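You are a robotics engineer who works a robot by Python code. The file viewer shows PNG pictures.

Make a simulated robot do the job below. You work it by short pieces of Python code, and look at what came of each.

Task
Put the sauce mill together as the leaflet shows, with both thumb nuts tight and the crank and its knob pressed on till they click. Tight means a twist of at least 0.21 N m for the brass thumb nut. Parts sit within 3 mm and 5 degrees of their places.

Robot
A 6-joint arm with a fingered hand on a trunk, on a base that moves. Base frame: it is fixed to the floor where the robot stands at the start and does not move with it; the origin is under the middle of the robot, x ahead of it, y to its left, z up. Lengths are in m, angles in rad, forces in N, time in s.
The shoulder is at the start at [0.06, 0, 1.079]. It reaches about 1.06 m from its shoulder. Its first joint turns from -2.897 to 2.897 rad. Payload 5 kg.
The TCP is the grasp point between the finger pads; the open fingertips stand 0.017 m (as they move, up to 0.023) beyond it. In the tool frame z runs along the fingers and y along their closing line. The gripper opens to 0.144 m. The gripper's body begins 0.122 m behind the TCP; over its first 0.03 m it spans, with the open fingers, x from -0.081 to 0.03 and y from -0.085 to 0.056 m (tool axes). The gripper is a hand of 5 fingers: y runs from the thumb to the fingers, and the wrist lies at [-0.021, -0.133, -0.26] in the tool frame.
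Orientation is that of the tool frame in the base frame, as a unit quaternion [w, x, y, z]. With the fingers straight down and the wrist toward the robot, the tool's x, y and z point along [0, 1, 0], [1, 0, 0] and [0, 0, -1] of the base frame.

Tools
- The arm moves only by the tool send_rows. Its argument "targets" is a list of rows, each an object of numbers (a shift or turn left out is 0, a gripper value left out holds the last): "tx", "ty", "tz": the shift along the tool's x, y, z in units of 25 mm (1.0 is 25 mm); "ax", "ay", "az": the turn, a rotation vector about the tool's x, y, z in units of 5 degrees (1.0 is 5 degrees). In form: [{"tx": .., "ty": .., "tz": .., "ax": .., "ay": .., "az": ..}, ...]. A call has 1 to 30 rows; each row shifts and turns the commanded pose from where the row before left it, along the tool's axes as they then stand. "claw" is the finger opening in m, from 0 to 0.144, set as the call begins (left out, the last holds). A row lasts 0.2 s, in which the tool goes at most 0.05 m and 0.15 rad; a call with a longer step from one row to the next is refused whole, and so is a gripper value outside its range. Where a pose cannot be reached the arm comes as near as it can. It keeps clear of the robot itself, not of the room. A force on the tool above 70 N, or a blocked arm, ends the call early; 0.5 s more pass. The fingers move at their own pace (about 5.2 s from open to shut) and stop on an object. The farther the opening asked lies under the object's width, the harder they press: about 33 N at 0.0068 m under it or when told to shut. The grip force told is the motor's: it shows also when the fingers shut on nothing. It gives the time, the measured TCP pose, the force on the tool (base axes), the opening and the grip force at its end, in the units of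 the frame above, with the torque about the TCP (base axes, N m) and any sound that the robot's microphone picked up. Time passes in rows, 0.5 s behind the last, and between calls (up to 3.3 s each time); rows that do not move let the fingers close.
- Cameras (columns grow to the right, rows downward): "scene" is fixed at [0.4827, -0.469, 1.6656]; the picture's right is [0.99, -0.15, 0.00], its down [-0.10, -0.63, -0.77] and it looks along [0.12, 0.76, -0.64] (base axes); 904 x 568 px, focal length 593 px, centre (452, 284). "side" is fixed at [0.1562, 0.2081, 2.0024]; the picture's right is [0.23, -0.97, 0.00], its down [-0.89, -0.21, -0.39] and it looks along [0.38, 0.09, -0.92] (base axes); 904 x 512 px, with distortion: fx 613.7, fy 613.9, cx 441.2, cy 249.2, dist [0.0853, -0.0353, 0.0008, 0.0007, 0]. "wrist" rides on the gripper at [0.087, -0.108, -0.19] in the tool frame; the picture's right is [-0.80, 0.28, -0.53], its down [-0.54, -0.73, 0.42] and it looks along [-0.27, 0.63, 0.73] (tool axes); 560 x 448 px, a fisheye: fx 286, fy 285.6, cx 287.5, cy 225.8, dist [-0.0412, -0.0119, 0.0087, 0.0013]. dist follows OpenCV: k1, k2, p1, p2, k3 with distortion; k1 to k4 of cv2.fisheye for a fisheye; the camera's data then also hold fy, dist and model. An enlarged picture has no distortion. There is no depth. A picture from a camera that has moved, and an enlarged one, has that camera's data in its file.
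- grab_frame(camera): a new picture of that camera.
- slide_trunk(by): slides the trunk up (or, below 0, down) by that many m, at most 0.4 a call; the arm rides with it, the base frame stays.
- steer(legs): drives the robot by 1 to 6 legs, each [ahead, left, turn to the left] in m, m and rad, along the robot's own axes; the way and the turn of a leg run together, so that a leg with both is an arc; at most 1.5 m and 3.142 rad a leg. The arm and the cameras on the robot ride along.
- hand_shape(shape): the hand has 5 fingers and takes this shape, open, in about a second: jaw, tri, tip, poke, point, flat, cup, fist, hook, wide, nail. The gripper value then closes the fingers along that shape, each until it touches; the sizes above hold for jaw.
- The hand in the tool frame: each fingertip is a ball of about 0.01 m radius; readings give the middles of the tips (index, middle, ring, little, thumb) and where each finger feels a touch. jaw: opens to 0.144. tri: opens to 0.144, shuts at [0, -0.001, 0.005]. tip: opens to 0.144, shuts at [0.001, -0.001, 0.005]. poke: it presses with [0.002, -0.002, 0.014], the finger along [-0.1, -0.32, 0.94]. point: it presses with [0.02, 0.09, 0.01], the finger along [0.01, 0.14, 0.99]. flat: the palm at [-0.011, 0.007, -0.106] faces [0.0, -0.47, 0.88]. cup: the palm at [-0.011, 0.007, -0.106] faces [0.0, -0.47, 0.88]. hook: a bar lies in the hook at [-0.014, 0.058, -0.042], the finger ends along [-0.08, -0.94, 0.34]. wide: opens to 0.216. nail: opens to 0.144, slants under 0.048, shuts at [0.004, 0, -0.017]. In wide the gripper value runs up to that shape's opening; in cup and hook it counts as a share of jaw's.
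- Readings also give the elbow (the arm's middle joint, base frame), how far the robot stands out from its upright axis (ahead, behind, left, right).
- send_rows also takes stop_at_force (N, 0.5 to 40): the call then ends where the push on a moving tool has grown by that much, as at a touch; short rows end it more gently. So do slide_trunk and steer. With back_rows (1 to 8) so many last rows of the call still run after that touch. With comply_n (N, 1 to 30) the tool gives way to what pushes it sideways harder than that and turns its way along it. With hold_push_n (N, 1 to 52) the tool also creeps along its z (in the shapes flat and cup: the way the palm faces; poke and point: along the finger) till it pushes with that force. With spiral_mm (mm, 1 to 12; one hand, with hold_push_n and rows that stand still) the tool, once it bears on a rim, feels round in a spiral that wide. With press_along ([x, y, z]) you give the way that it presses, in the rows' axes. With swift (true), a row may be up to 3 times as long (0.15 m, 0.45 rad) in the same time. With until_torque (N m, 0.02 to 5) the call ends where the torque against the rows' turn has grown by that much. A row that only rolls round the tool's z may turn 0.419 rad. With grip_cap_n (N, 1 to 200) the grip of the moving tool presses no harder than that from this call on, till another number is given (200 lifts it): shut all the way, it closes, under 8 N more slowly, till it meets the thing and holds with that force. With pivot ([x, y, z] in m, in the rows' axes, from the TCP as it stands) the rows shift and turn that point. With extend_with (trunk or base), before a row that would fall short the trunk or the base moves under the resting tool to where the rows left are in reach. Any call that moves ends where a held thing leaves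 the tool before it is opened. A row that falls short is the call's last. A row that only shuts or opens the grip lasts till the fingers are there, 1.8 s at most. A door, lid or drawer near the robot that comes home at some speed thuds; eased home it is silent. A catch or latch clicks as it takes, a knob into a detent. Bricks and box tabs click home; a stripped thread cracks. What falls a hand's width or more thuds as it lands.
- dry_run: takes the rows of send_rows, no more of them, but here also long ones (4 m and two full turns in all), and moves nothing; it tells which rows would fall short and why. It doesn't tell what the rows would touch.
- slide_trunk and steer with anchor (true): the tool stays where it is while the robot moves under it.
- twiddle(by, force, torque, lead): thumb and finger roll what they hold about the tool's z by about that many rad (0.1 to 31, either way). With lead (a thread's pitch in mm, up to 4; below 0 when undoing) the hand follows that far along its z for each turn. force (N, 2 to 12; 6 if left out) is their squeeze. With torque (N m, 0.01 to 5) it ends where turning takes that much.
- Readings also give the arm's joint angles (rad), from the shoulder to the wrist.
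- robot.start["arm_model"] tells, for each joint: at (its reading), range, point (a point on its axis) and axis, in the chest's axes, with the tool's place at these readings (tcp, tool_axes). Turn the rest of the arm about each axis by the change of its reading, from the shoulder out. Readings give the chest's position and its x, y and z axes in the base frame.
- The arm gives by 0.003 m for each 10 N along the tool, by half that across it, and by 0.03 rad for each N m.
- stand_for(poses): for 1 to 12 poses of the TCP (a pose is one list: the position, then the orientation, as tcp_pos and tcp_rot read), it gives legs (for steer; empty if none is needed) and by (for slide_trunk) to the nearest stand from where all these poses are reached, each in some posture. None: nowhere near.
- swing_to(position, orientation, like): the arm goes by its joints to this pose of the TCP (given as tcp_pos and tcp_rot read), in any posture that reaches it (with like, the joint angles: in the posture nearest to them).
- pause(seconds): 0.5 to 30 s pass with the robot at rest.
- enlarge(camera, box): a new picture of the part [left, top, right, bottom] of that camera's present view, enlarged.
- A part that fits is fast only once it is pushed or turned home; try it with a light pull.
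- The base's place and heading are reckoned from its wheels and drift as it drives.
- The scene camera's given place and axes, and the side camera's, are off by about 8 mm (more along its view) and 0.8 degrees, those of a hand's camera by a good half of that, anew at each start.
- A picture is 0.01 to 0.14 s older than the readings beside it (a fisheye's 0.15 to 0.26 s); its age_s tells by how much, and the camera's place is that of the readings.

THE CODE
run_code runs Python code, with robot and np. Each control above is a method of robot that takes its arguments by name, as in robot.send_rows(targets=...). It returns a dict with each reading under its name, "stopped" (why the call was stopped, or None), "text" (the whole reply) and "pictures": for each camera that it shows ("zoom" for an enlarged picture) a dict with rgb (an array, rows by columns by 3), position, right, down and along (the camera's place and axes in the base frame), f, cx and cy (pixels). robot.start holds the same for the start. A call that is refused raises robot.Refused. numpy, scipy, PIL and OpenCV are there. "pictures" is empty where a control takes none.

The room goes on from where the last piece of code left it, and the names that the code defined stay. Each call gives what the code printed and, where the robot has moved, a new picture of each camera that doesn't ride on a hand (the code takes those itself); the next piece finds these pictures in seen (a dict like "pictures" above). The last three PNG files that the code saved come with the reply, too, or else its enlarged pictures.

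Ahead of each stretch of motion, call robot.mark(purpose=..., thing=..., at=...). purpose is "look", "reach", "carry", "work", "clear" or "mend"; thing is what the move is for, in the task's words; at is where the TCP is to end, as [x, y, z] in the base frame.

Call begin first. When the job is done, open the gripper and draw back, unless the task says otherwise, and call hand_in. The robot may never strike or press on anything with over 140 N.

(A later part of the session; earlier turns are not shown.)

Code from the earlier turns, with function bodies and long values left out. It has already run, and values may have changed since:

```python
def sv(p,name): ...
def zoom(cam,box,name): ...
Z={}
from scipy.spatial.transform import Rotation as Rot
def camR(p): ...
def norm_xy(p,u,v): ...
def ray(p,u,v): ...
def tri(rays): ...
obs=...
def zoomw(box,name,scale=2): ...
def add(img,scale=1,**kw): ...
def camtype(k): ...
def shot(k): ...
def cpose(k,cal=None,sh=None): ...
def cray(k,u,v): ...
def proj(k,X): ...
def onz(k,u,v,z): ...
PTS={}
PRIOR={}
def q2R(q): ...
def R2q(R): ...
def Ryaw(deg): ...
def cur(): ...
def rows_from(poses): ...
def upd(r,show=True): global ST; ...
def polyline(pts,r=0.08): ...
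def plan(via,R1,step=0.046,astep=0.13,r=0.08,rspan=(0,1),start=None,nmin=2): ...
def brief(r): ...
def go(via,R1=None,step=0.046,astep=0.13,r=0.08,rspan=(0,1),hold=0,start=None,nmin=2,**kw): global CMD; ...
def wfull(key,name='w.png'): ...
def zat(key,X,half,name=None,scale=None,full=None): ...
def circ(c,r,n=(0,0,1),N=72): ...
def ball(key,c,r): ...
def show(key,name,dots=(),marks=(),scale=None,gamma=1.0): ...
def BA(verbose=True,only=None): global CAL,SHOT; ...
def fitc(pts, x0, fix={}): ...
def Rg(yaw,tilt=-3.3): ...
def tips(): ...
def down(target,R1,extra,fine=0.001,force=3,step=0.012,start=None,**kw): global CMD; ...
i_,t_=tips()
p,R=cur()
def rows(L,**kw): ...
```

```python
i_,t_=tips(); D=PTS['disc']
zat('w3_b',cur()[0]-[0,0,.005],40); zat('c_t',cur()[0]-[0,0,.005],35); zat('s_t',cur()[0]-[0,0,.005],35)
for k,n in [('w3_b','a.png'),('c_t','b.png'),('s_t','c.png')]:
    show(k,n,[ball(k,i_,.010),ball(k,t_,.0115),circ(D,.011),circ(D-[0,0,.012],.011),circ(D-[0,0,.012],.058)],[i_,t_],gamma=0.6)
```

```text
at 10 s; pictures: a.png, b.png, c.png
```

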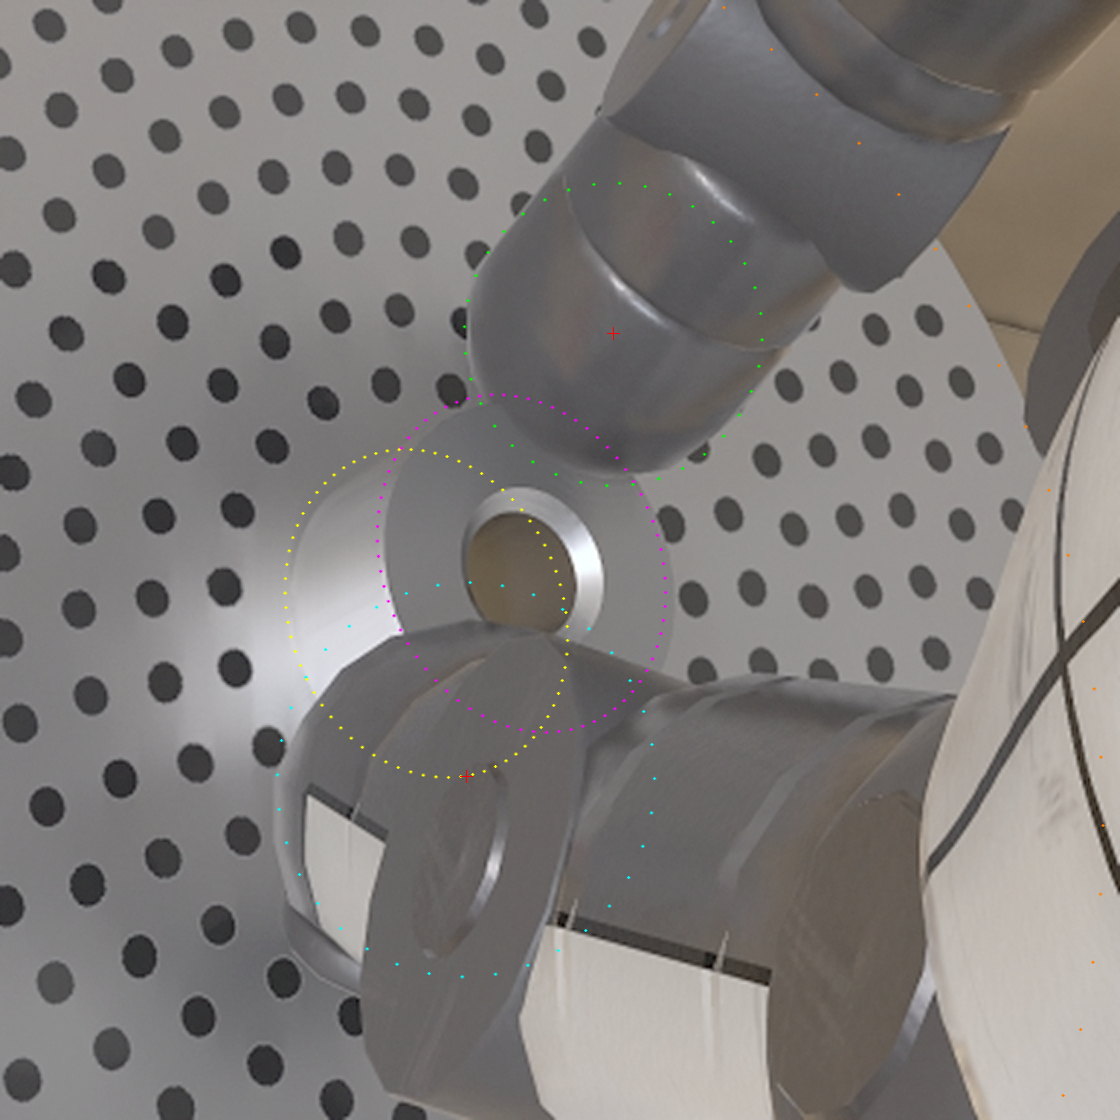

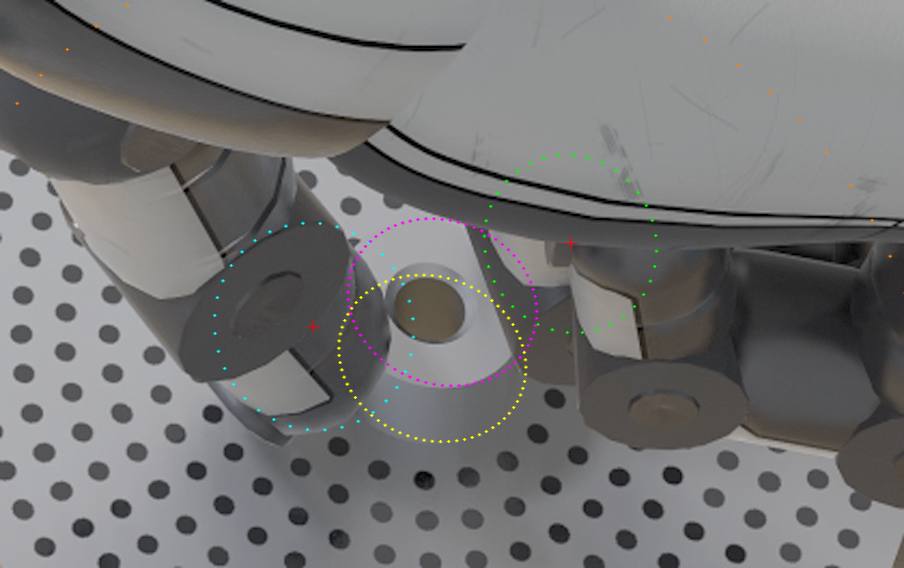

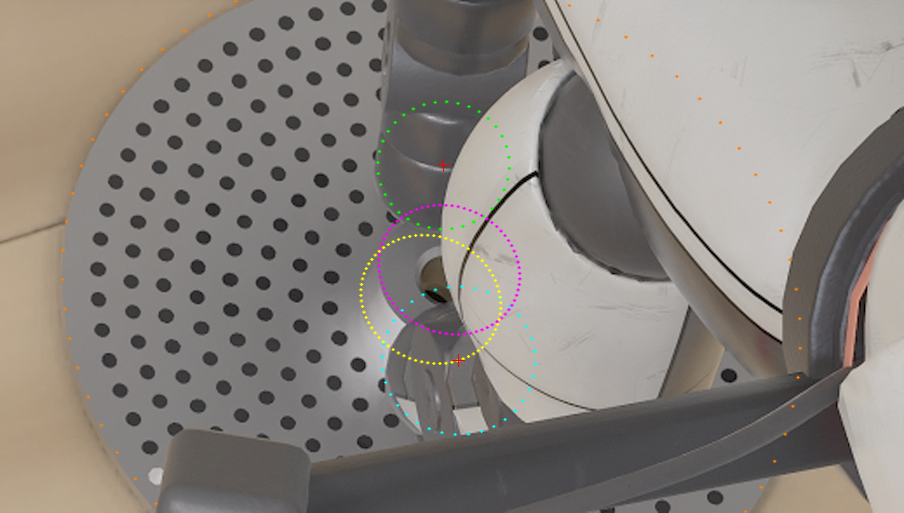

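```python
robot.mark(purpose='mend',thing='sieve disc',at=[0.699,-0.003,0.882])
r=go([[0.6995,-0.003,0.885]],Rg(12,0),claw=0.04)
r=upd(robot.hand_shape(shape='nail'))
r=rows([{'tx':0.}]*6,claw=0.036)
print(r['fingertips'])
```

```text
t 10.7 stopped None pos [ 0.6986 -0.0031  0.881 ] yaw 12.02 zax [-0.0069 -0.0021] F [0.3, -0.1, -0.6] M [0.0, 0.01, 0.02] w 0.0297 gf 0.0
  idx [-0.0002, 0.0236, 0.0042] thumb [-0.0001, -0.0263, 0.0025] q [0.098, 0.424, 0.0, 1.869, 0.595, 0.339, -0.993] chest [0.002, 0.0008, 1.0791]
  > joints allow a turn about the tool's z of: [0.0, -1.745]
  rows 2 err [-0.0009 -0.0001 -0.004 ]
t: 11.7
tcp_pos: [0.6986, -0.003, 0.881]
tcp_rot: [-0.002, 0.629, 0.777, -0.003]
ft_force: [0.0, 0.6, -0.2]
moment: [-0.03, 0.05, -0.04]
grip_width: 0.1389
grip_force: 0.0
shape: nail
fingertips: [[0.0001, 0.0819, 0.0038], [-0.011, -0.0054, -0.0672], [-0.0361, -0.0109, -0.0786], [-0.051, -0.0123, -0.0882], [-0.0005, -0.0827, 0.0032]]
joint angles: [0.098, 0.424, 0.0, 1.869, 0.595, 0.339, -0.993]
elbow: [0.2429, -0.0195, 1.3861]
trunk travel left (down, up): [-0.488, 0.102]
robot x, y, heading: [0.0006, 0.0001, 0.005]
stands out: [0.792, 0.319, 0.319, 0.319]
chest position: [0.0021, 0.0008, 1.0792]
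chest axes: [[1.0, 0.0, -0.0013], [0.0, 1.0, -0.0003], [0.0013, 0.0003, 1.0]]
t 14.3 stopped None pos [ 0.6986 -0.003   0.8809] yaw 12.02 zax [-0.0069 -0.0021] F [0.2, 0.2, 1.0] M [-0.01, 0.02, -0.03] w 0.0352 gf 0.0
  idx [0.0028, 0.0284, -0.0172] thumb [0.0031, -0.0285, -0.0179] q [0.098, 0.424, 0.0, 1.869, 0.595, 0.339, -0.993] chest [0.0021, 0.0008, 1.0792]
  > mean force: [0.0, -0.09, 0.05]
  > joints allow a turn about the tool's z of: [0.0, -1.745]
[[0.0028, 0.0284, -0.0172], [-0.011, -0.0054, -0.0672], [-0.0342, -0.01, -0.079], [-0.0523, -0.0114, -0.0882], [0.0031, -0.0285, -0.0179]]
at 14 s; pictures: scene, side
```

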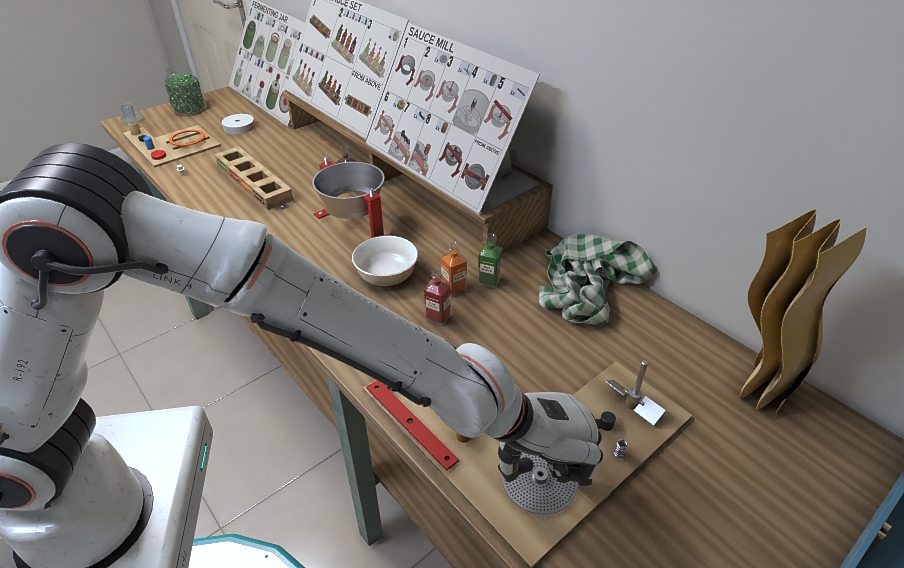

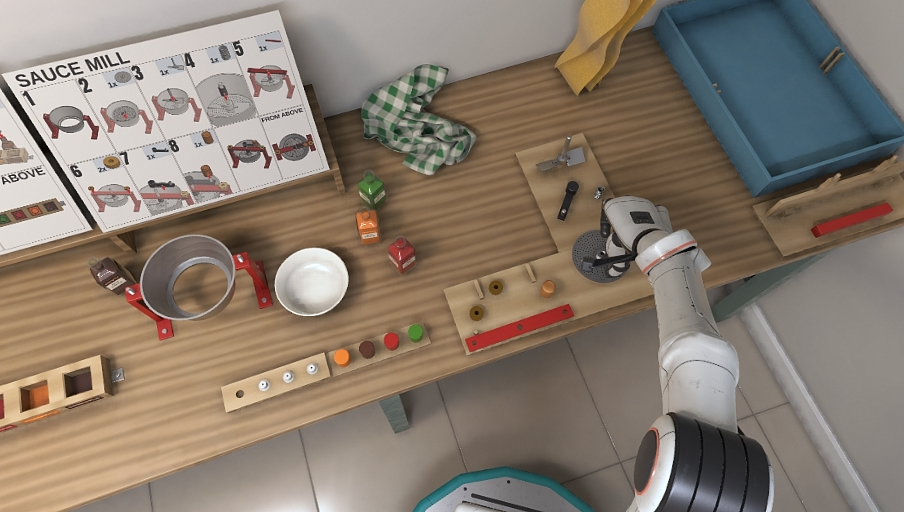

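```python
i_,t_=tips(); m=(i_+t_)/2
wfull('w4_f'); zat('w4_a',m,70); zat('c_t',m,60); zat('s_t',m,60)
for k,n in [('w4_a','a.png'),('c_t','b.png'),('s_t','c.png')]:
    show(k,n,[ball(k,i_,.010),ball(k,t_,.011),circ(D,.011)],[i_,t_],gamma=0.6)
```

```text
at 14 s; pictures: a.png, b.png, c.png
```

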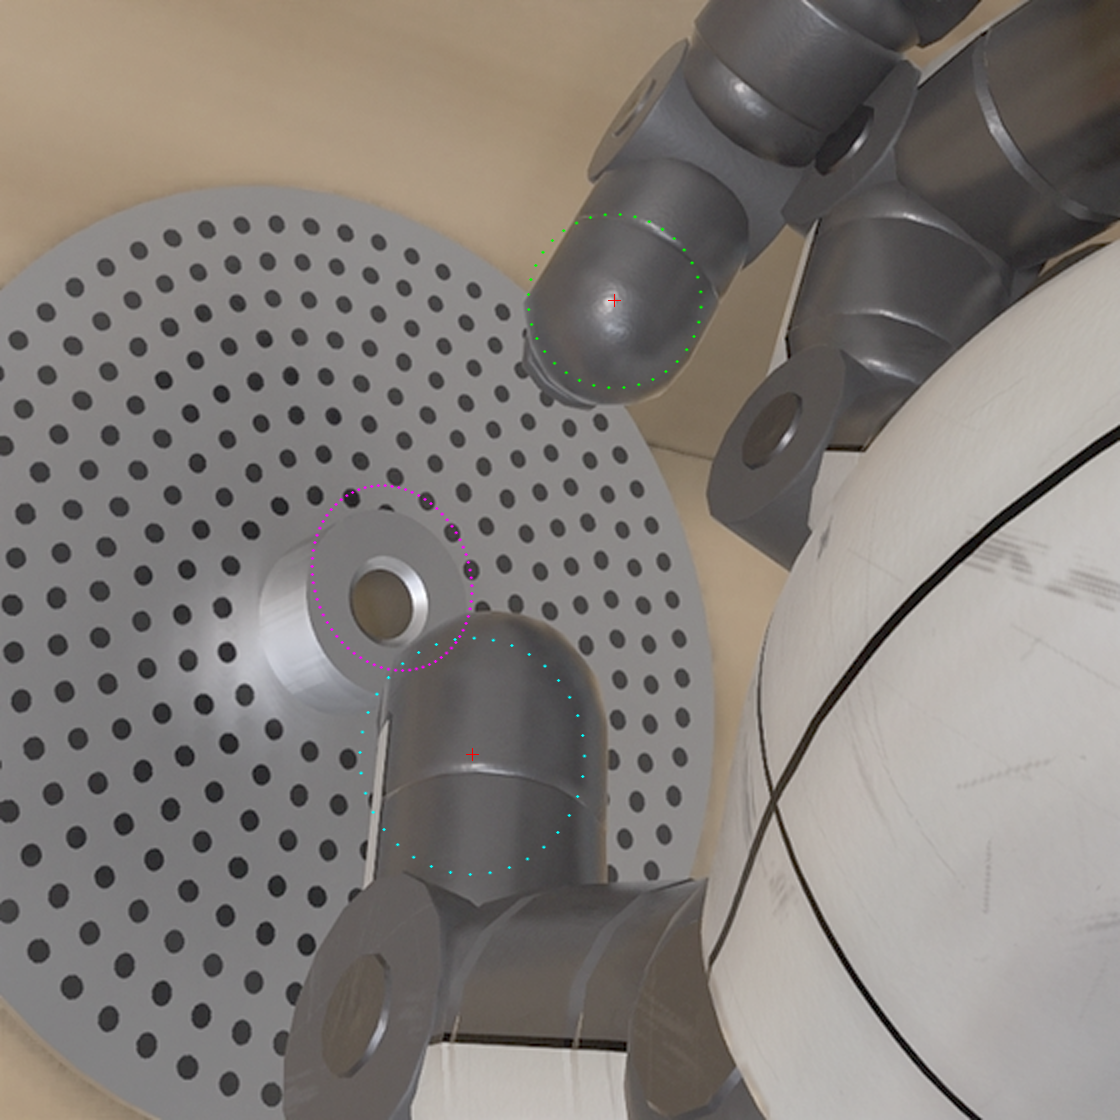

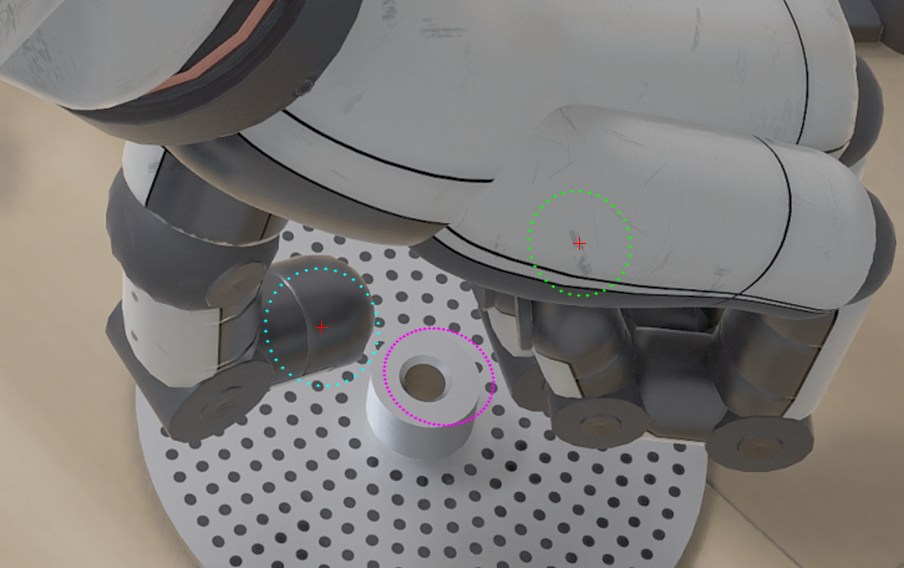

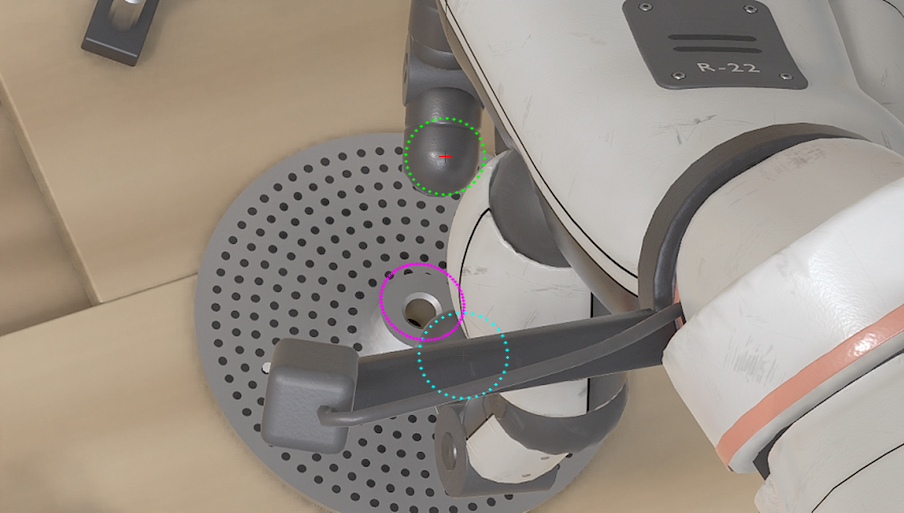

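```python
p,R=cur()
def tool(X): p,R=cur(); return R.T@(np.array(X)-p)
def ontool(k,u,v,ax,val):
    p,R=cur(); o,d=cray(k,u,v); o=R.T@(o-p); d=R.T@d; return o+d*(val-o[ax])/d[ax]
D,e=tri([cray('w4_a',389/2,600/2),cray('c_t',425,378),cray('s_t',423,310)]); print(D,e,tool(D))
X,e=tri([cray('w4_a',356/2,1015/2),cray('s_t',451,452)]); print('thumb IP +x',tool(X),e)
print('thumb IP -x',[ontool('c_t',222,397,0,x) for x in (-.008,-.012)])
print('thumb IP edge',[ontool('c_t',u,v,0,-.01) for u,v in ((167,425),(185,441),(272,370))],[ontool('c_t',u,v,0,.015) for u,v in ((106,335),)])
X,e=tri([cray('w4_a',635/2,108/2),cray('s_t',406,78)]); print('idx DIP +x',tool(X),e)
for x in (-.062,-.068,-.074): print('little PIP',ontool('c_t',760,445,0,x),'DIP',ontool('c_t',598,422,0,x),'edge',ontool('c_t',814,445,0,x),'MCP',ontool('c_t',895,240,0,x))
print('middle DIP +x',ontool('w4_a',773/2,431/2,0,-.002),'PIP',ontool('w4_a',843/2,140/2,0,-.003))
# bowl profile
Z['s_mill2']=zoom('side',[135,230,245,325],'a.png'); Z['c_mill2']=zoom('scene',[305,155,395,222],'b.png')
```

```text
[ 0.6958 -0.0003  0.8661] [np.float64(0.00034615447676438106), np.float64(3.9373830815860117e-05), np.float64(0.00038309802728199373)] [ 0.0032 -0.0021  0.0148]
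thumb IP +x [ 0.0105 -0.058  -0.0258] [np.float64(0.0004491302241040303), np.float64(0.00044913022410398765)]
thumb IP -x [array([-0.008 , -0.0558, -0.0253]), array([-0.012 , -0.0583, -0.0327])]
thumb IP edge [array([-0.01  , -0.0683, -0.0257]), array([-0.01  , -0.064 , -0.0176]), array([-0.01  , -0.0469, -0.0326])] [array([ 0.015 , -0.0696, -0.02  ])]
idx DIP +x [ 0.0136  0.0458 -0.0275] [np.float64(0.0005800227693915034), np.float64(0.0005800227693915021)]
little PIP [-0.062   0.027  -0.0447] DIP [-0.062  -0.0111 -0.0741] edge [-0.062   0.0398 -0.0374] MCP [-0.062   0.0445 -0.1015]
little PIP [-0.068   0.0213 -0.0573] DIP [-0.068  -0.0162 -0.0861] edge [-0.068   0.0339 -0.0501] MCP [-0.068   0.0386 -0.1131]
little PIP [-0.074   0.0156 -0.0698] DIP [-0.074  -0.0212 -0.0982] edge [-0.074   0.028  -0.0628] MCP [-0.074   0.0326 -0.1247]
middle DIP +x [-0.002   0.0018 -0.0485] PIP [-0.003   0.0417 -0.0469]
at 14 s; pictures: a.png, b.png
```

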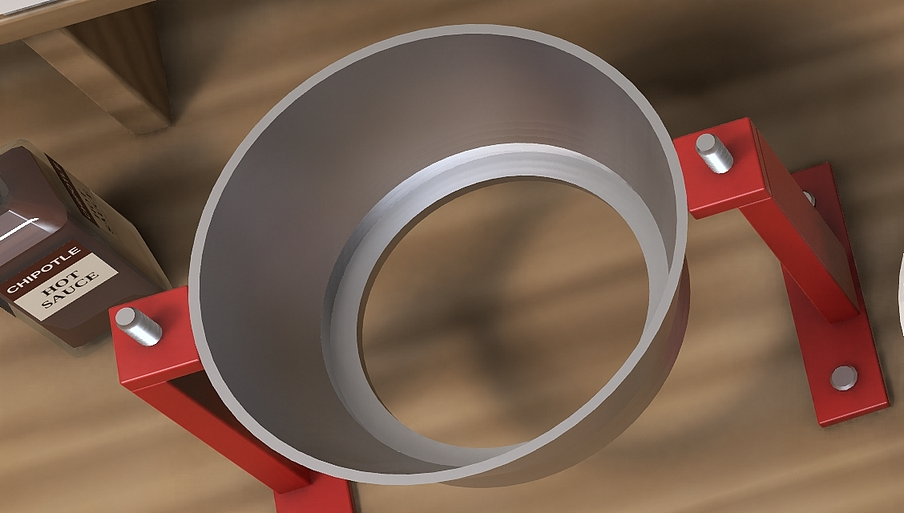

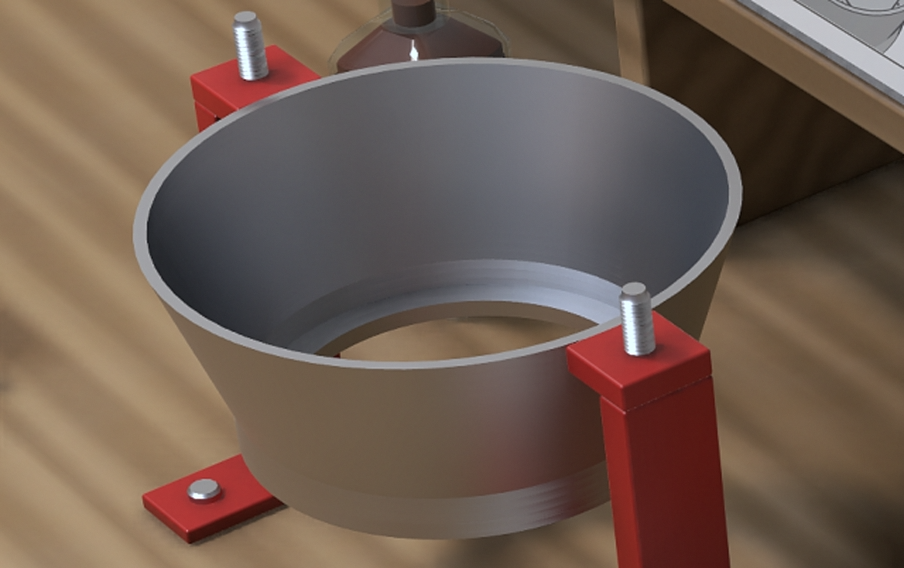

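```python
def Rg(yaw,tilt=0,roll=0): return Ryaw(yaw)@Rot.from_euler('x',tilt,degrees=True).as_matrix()@Rot.from_euler('y',roll,degrees=True).as_matrix()
Gn=np.array([0.0033,0,-0.0175])
R1=Rg(12,0,-10); T=np.array([0.6962,-0.0002,0.867])-R1@Gn
robot.mark(purpose='reach',thing='sieve disc',at=[float(v) for v in T-[0,0,.004]])
r=down(T,R1,0.008)
i_,t_=tips(); m=(i_+t_)/2
wfull('w5_f'); zat('w5_a',m,50); zat('c_t',m,45)
for k,n in [('w5_a','a.png'),('c_t','b.png')]: show(k,n,[],[i_,t_],gamma=0.6)
```

```text
t 17.9 stopped stopped in row 12: the force on the tool changed by as much as was asked; the commanded pose now lies on the row's line, as far along as the tool got pos [ 0.6978 -0.0045  0.8473] yaw 11.82 zax [ 0.0379 -0.1745] F [0.5, 1.7, 2.3] M [0.02, -0.05, 0.01] w 0.0357 gf 0.1
  idx [0.0028, 0.0284, -0.0172] thumb [0.0039, -0.0306, -0.0182] q [0.017, 0.457, 0.0, 1.929, -0.059, 0.101, -0.276] chest [0.0019, 0.001, 1.0792]
  > touch: [[0.0077, 0.0231, -0.0046], -, -, -, -]
  > joints allow a turn about the tool's z of: [0.0, 0.0]
  > stopped in row 12: the force on the tool changed by as much as was asked; the commanded pose now lies on the row's line, as far along as the tool got
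  rows 12 rel target [ 0.0003  0.0019 -0.003 ] tips [0.7244 0.007  0.8638] [ 0.6664 -0.0038  0.8645]
at 18 s; pictures: scene, side, w.png, a.png, b.png
```

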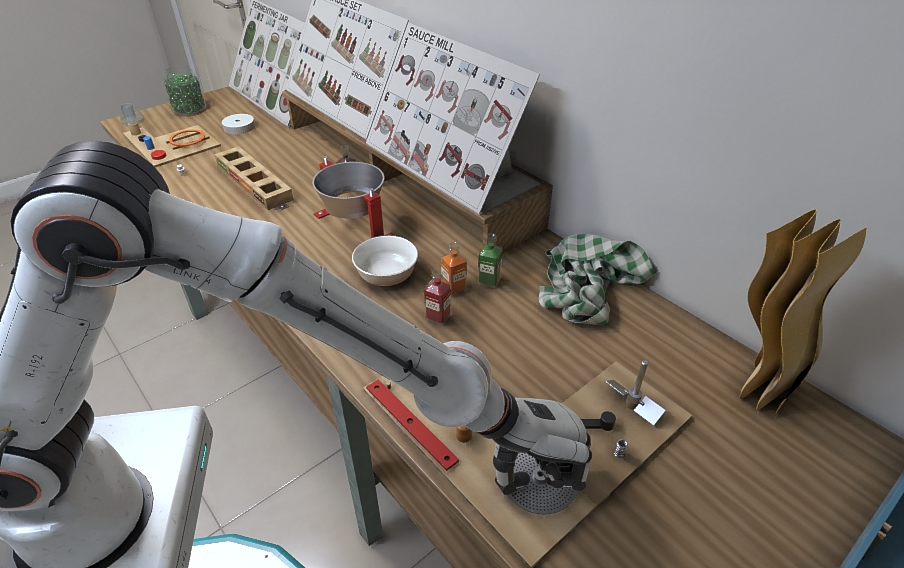

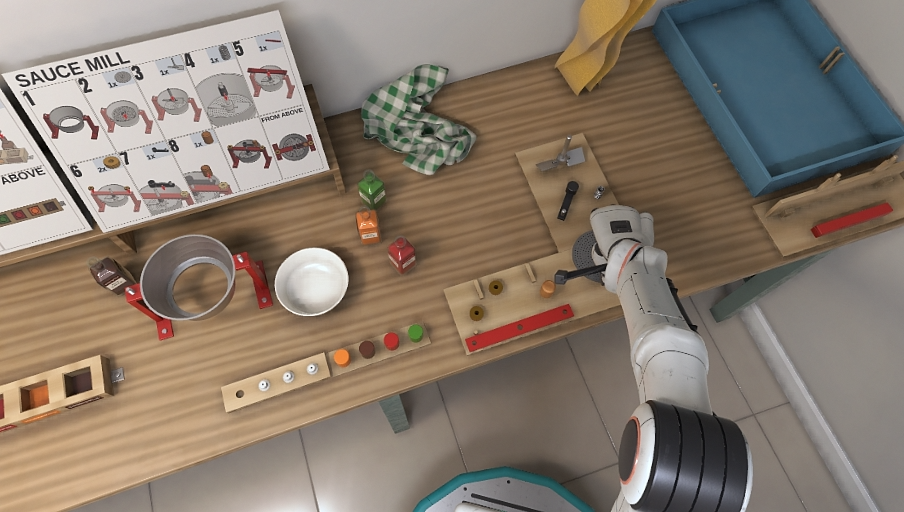

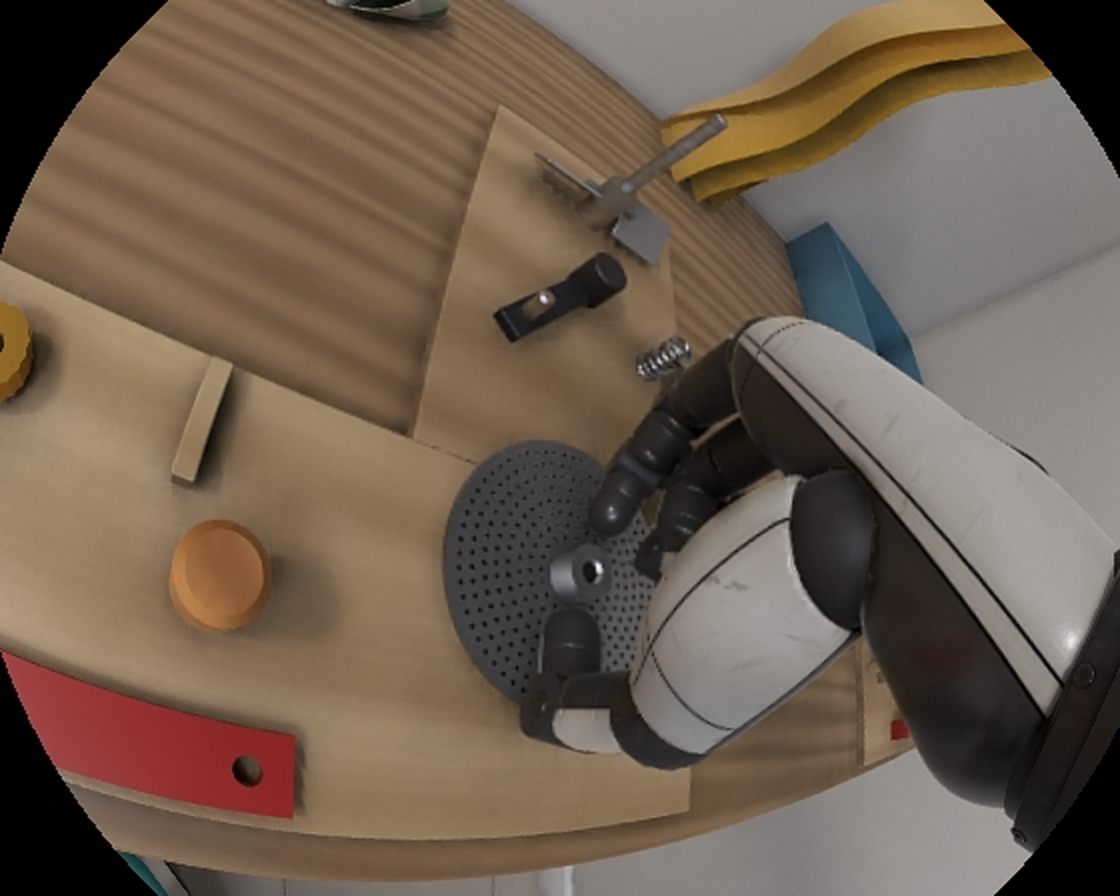

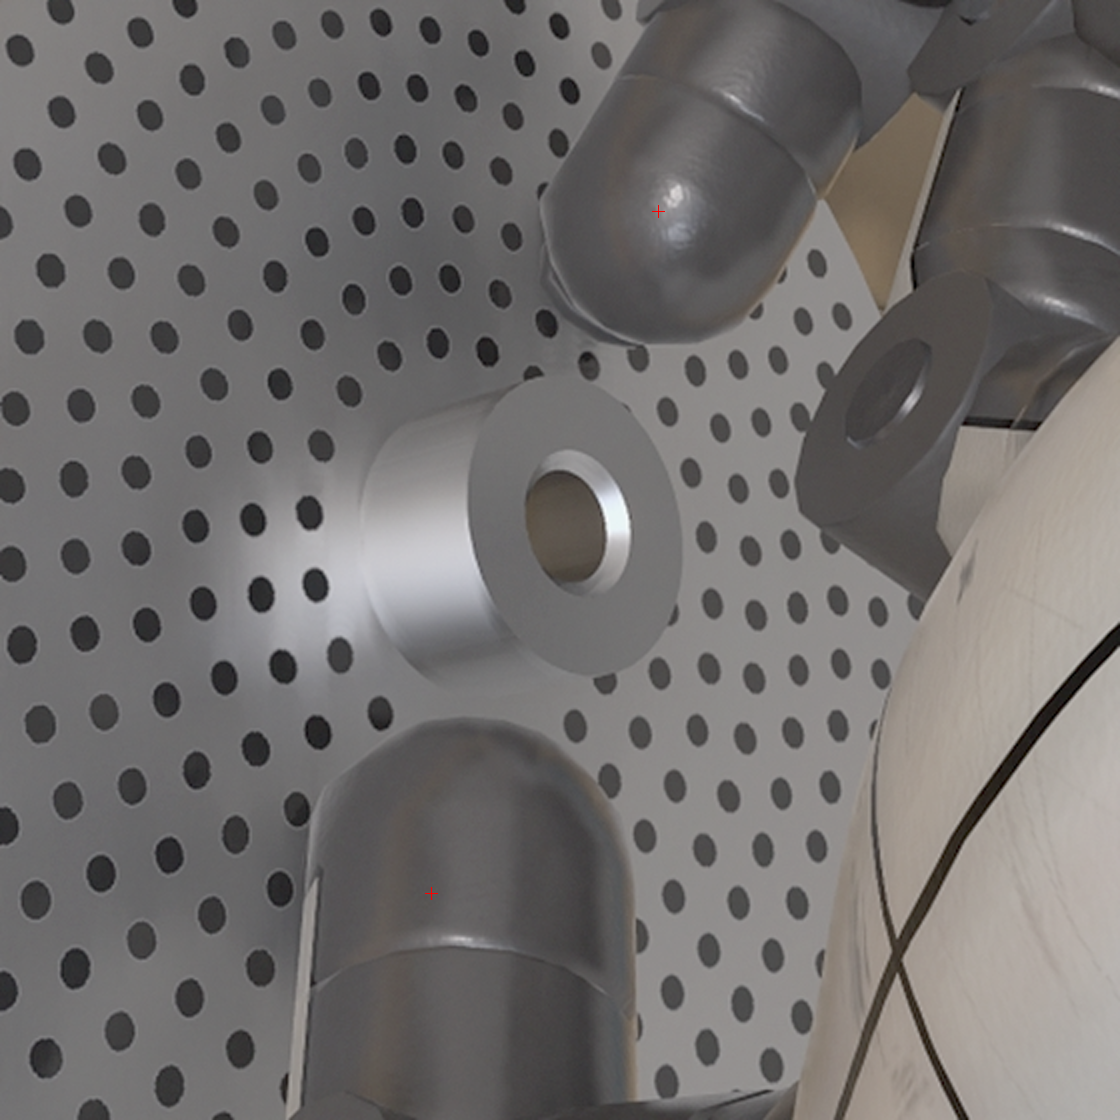

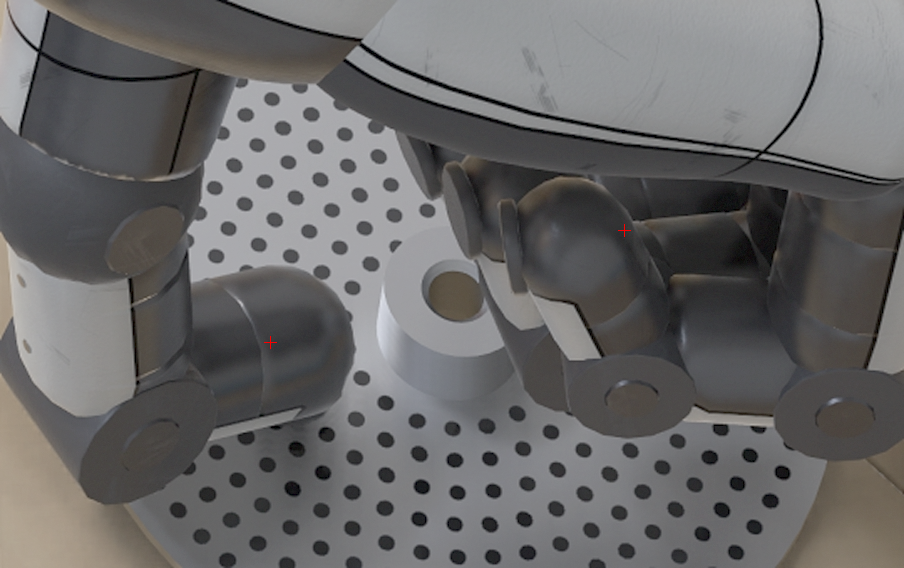

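```python
X,e=tri([cray('w5_a',578/2,522/2),cray('c_t',456,290)]); print(X,e,tool(X))
print(tool(onz('w5_a',578/2,522/2,0.8655)), onz('c_t',456,290,0.8655))
c,e=fitc([('w5_a',[(468,490),(555,376),(682,555),(605,677),(500,400),(500,610)],2)],[.696,0,.865,.011],{3:.011}); print(c,e,tool(c[:3]))
print('idx vis',ontool('w5_a',672/2,215/2,2,-.0172),'thumb vis',ontool('w5_a',470/2,880/2,2,-.0182))
```

```text
[0.6962 0.0004 0.8649] [np.float64(0.00014580249490989385), np.float64(0.0001458024949101225)] [ 0.0019 -0.0006 -0.0183]
[ 0.0022 -0.0008 -0.0189] [ 0.6959 -0.0001  0.8655]
[ 0.6973 -0.0004  0.8637  0.011 ] 0.00015116549045994694 [ 0.0011  0.0004 -0.0169]
idx vis [ 0.0016  0.0288 -0.0172] thumb vis [ 0.0015 -0.0284 -0.0182]
at 18 s; pictures: none, as the robot has not moved
```

```python
r=rows([{'tx':-0.0007/0.025}]+[{'tx':0.}]*5,claw=0.0,grip_cap_n=9,hold_push_n=3)
i_,t_=tips(); m=(i_+t_)/2; print(i_,t_)
wfull('w6_f'); zat('w6_a',m,50); zat('c_t',m,45)
for k,n in [('w6_a','a.png'),('c_t','b.png')]: show(k,n,[],[i_,t_],gamma=0.6)
import os; os.remove('w.png')
```

```text
t 21.2 stopped None pos [ 0.6987 -0.0075  0.8462] yaw 11.82 zax [ 0.0379 -0.1745] F [-1.3, 0.1, 4.8] M [0.01, -0.05, -0.03] w 0.0169 gf 8.4
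  idx [0.0044, 0.0167, -0.0171] thumb [0.0031, -0.021, -0.0176] q [0.021, 0.461, 0.0, 1.927, -0.038, 0.098, -0.297] chest [0.0018, 0.001, 1.0792]
  > mean force: [-0.07, 1.26, 2.79]
  > touch: [[0.0064, 0.0085, -0.0139], -, -, -, [0.0024, -0.0127, -0.0186]]
  > joints allow a turn about the tool's z of: [0.0, 0.0]
[0.7135 0.0031 0.8623] [ 0.6769 -0.0057  0.8629]
at 21 s; pictures: scene, side, a.png, b.png
```

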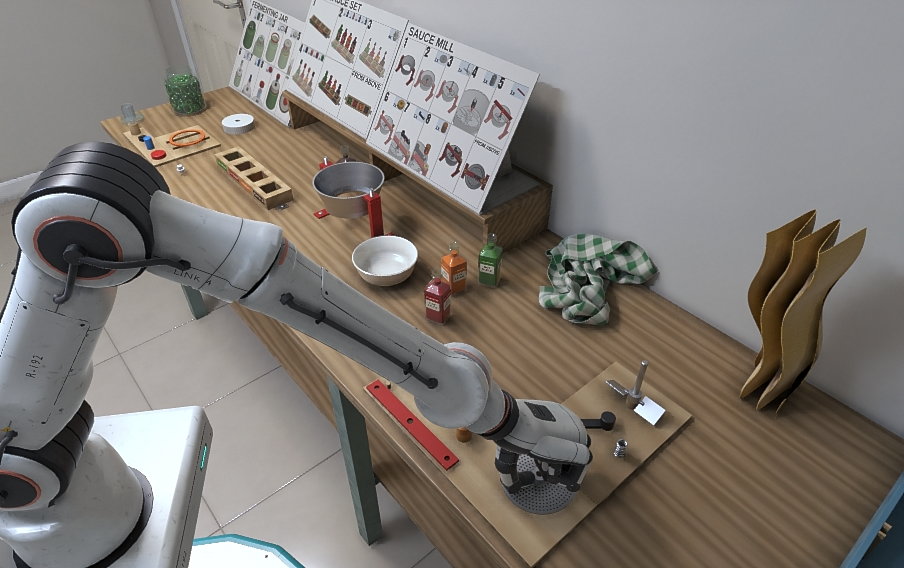

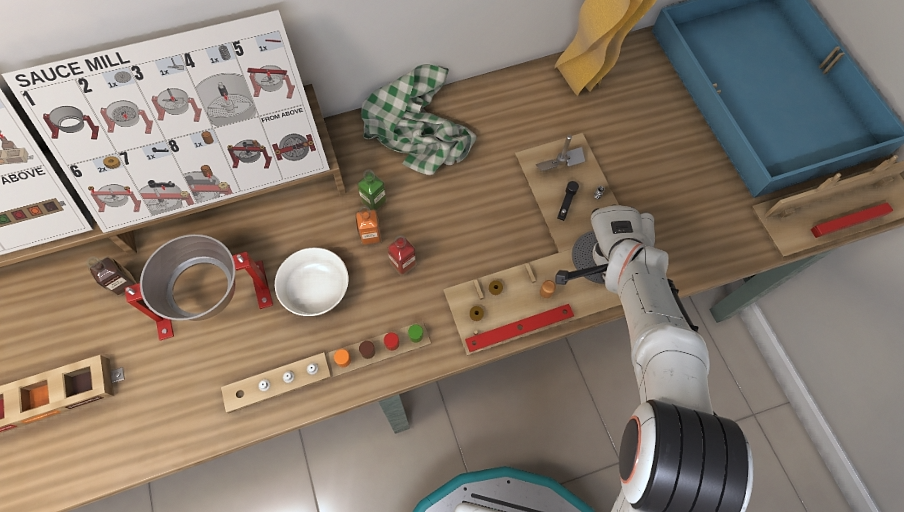

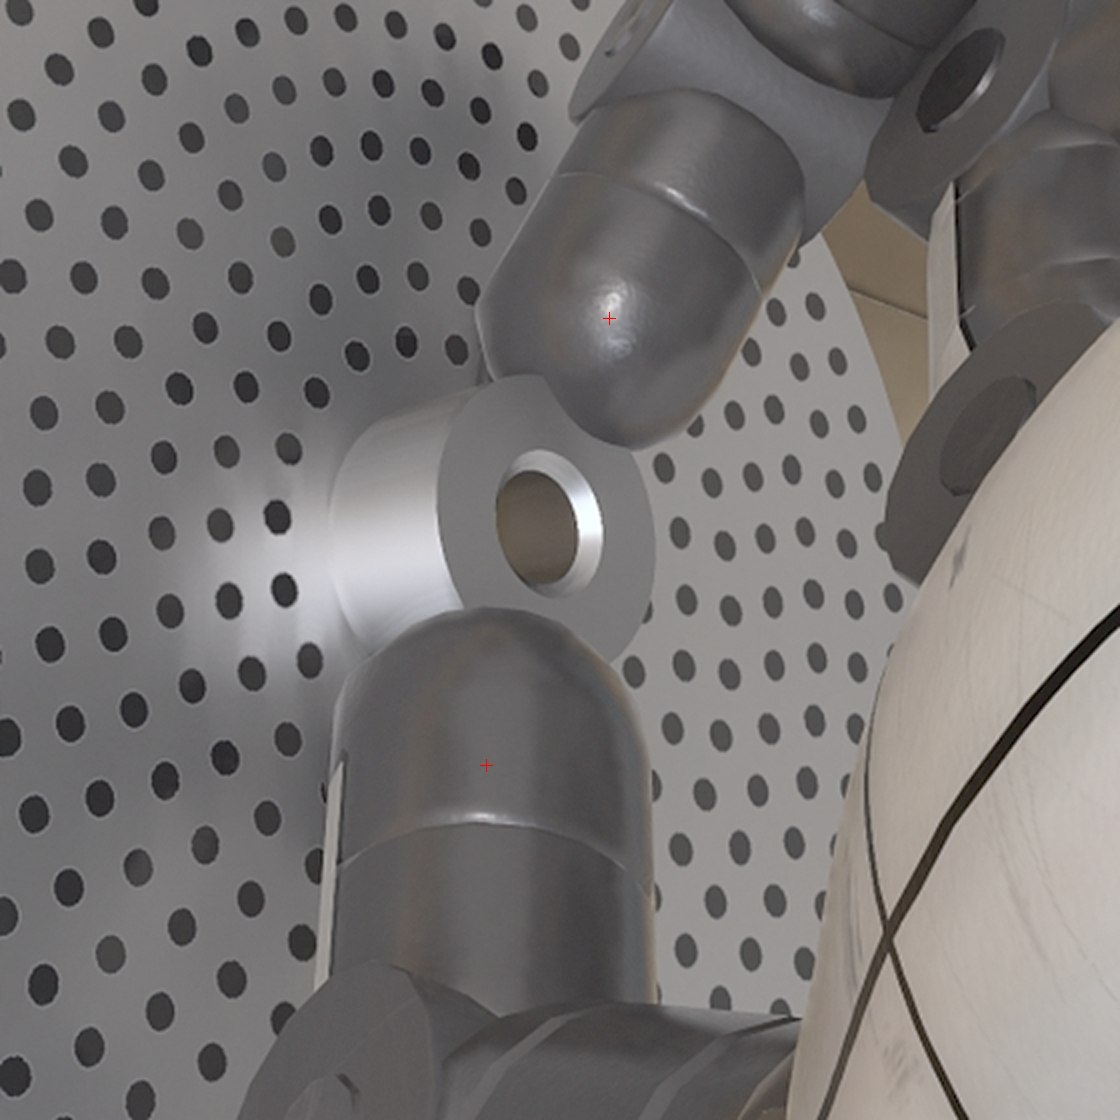

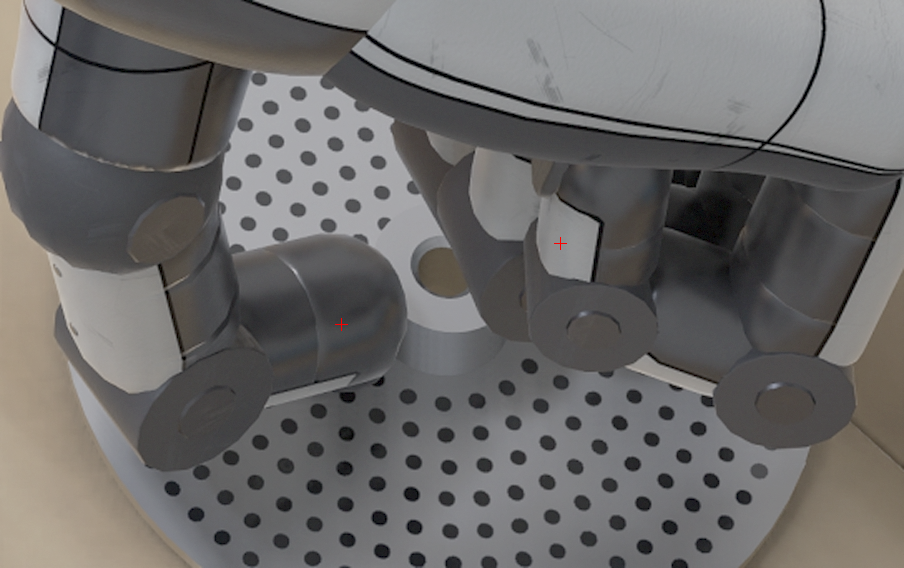

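```python
MILL=(PTS['studL']+PTS['studR'])/2; print(MILL)
robot.mark(purpose='carry',thing='sieve disc',at=[float(MILL[0]),float(MILL[1]),0.908])
p,R=cur()
r=go([p+[0,0,0.03]],R,step=0.008,hold=2)
i_,t_=tips(); m=(i_+t_)/2; print(i_,t_)
wfull('w7_f'); zat('w7_a',m-[0,0,.01],85,'a.png'); zat('c_t',m,70,'b.png'); zat('s_t',m,70,'c.png')
```

```text
[0.4318 0.7316 0.9895]
t 23.3 stopped None pos [ 0.6991 -0.0066  0.8745] yaw 11.82 zax [ 0.0366 -0.176 ] F [-0.6, -0.1, -2.7] M [0.03, -0.01, -0.02] w 0.0149 gf 8.8
  idx [0.0039, 0.0164, -0.0157] thumb [0.0031, -0.021, -0.0176] q [0.021, 0.407, 0.0, 1.92, -0.051, 0.171, -0.323] chest [0.0021, 0.0009, 1.0792]
  > mean force: [-0.39, 0.07, -1.22]
  > touch: [[0.0047, 0.0089, -0.0153], -, -, -, [0.0019, -0.012, -0.0159]]
  > joints allow a turn about the tool's z of: [0.0, 0.0]
  rows 8 err [ 0.0004  0.0009 -0.0017]
[0.7138 0.0033 0.8892] [ 0.6773 -0.0048  0.8913]
at 23 s; pictures: scene, side, a.png, b.png, c.png
```

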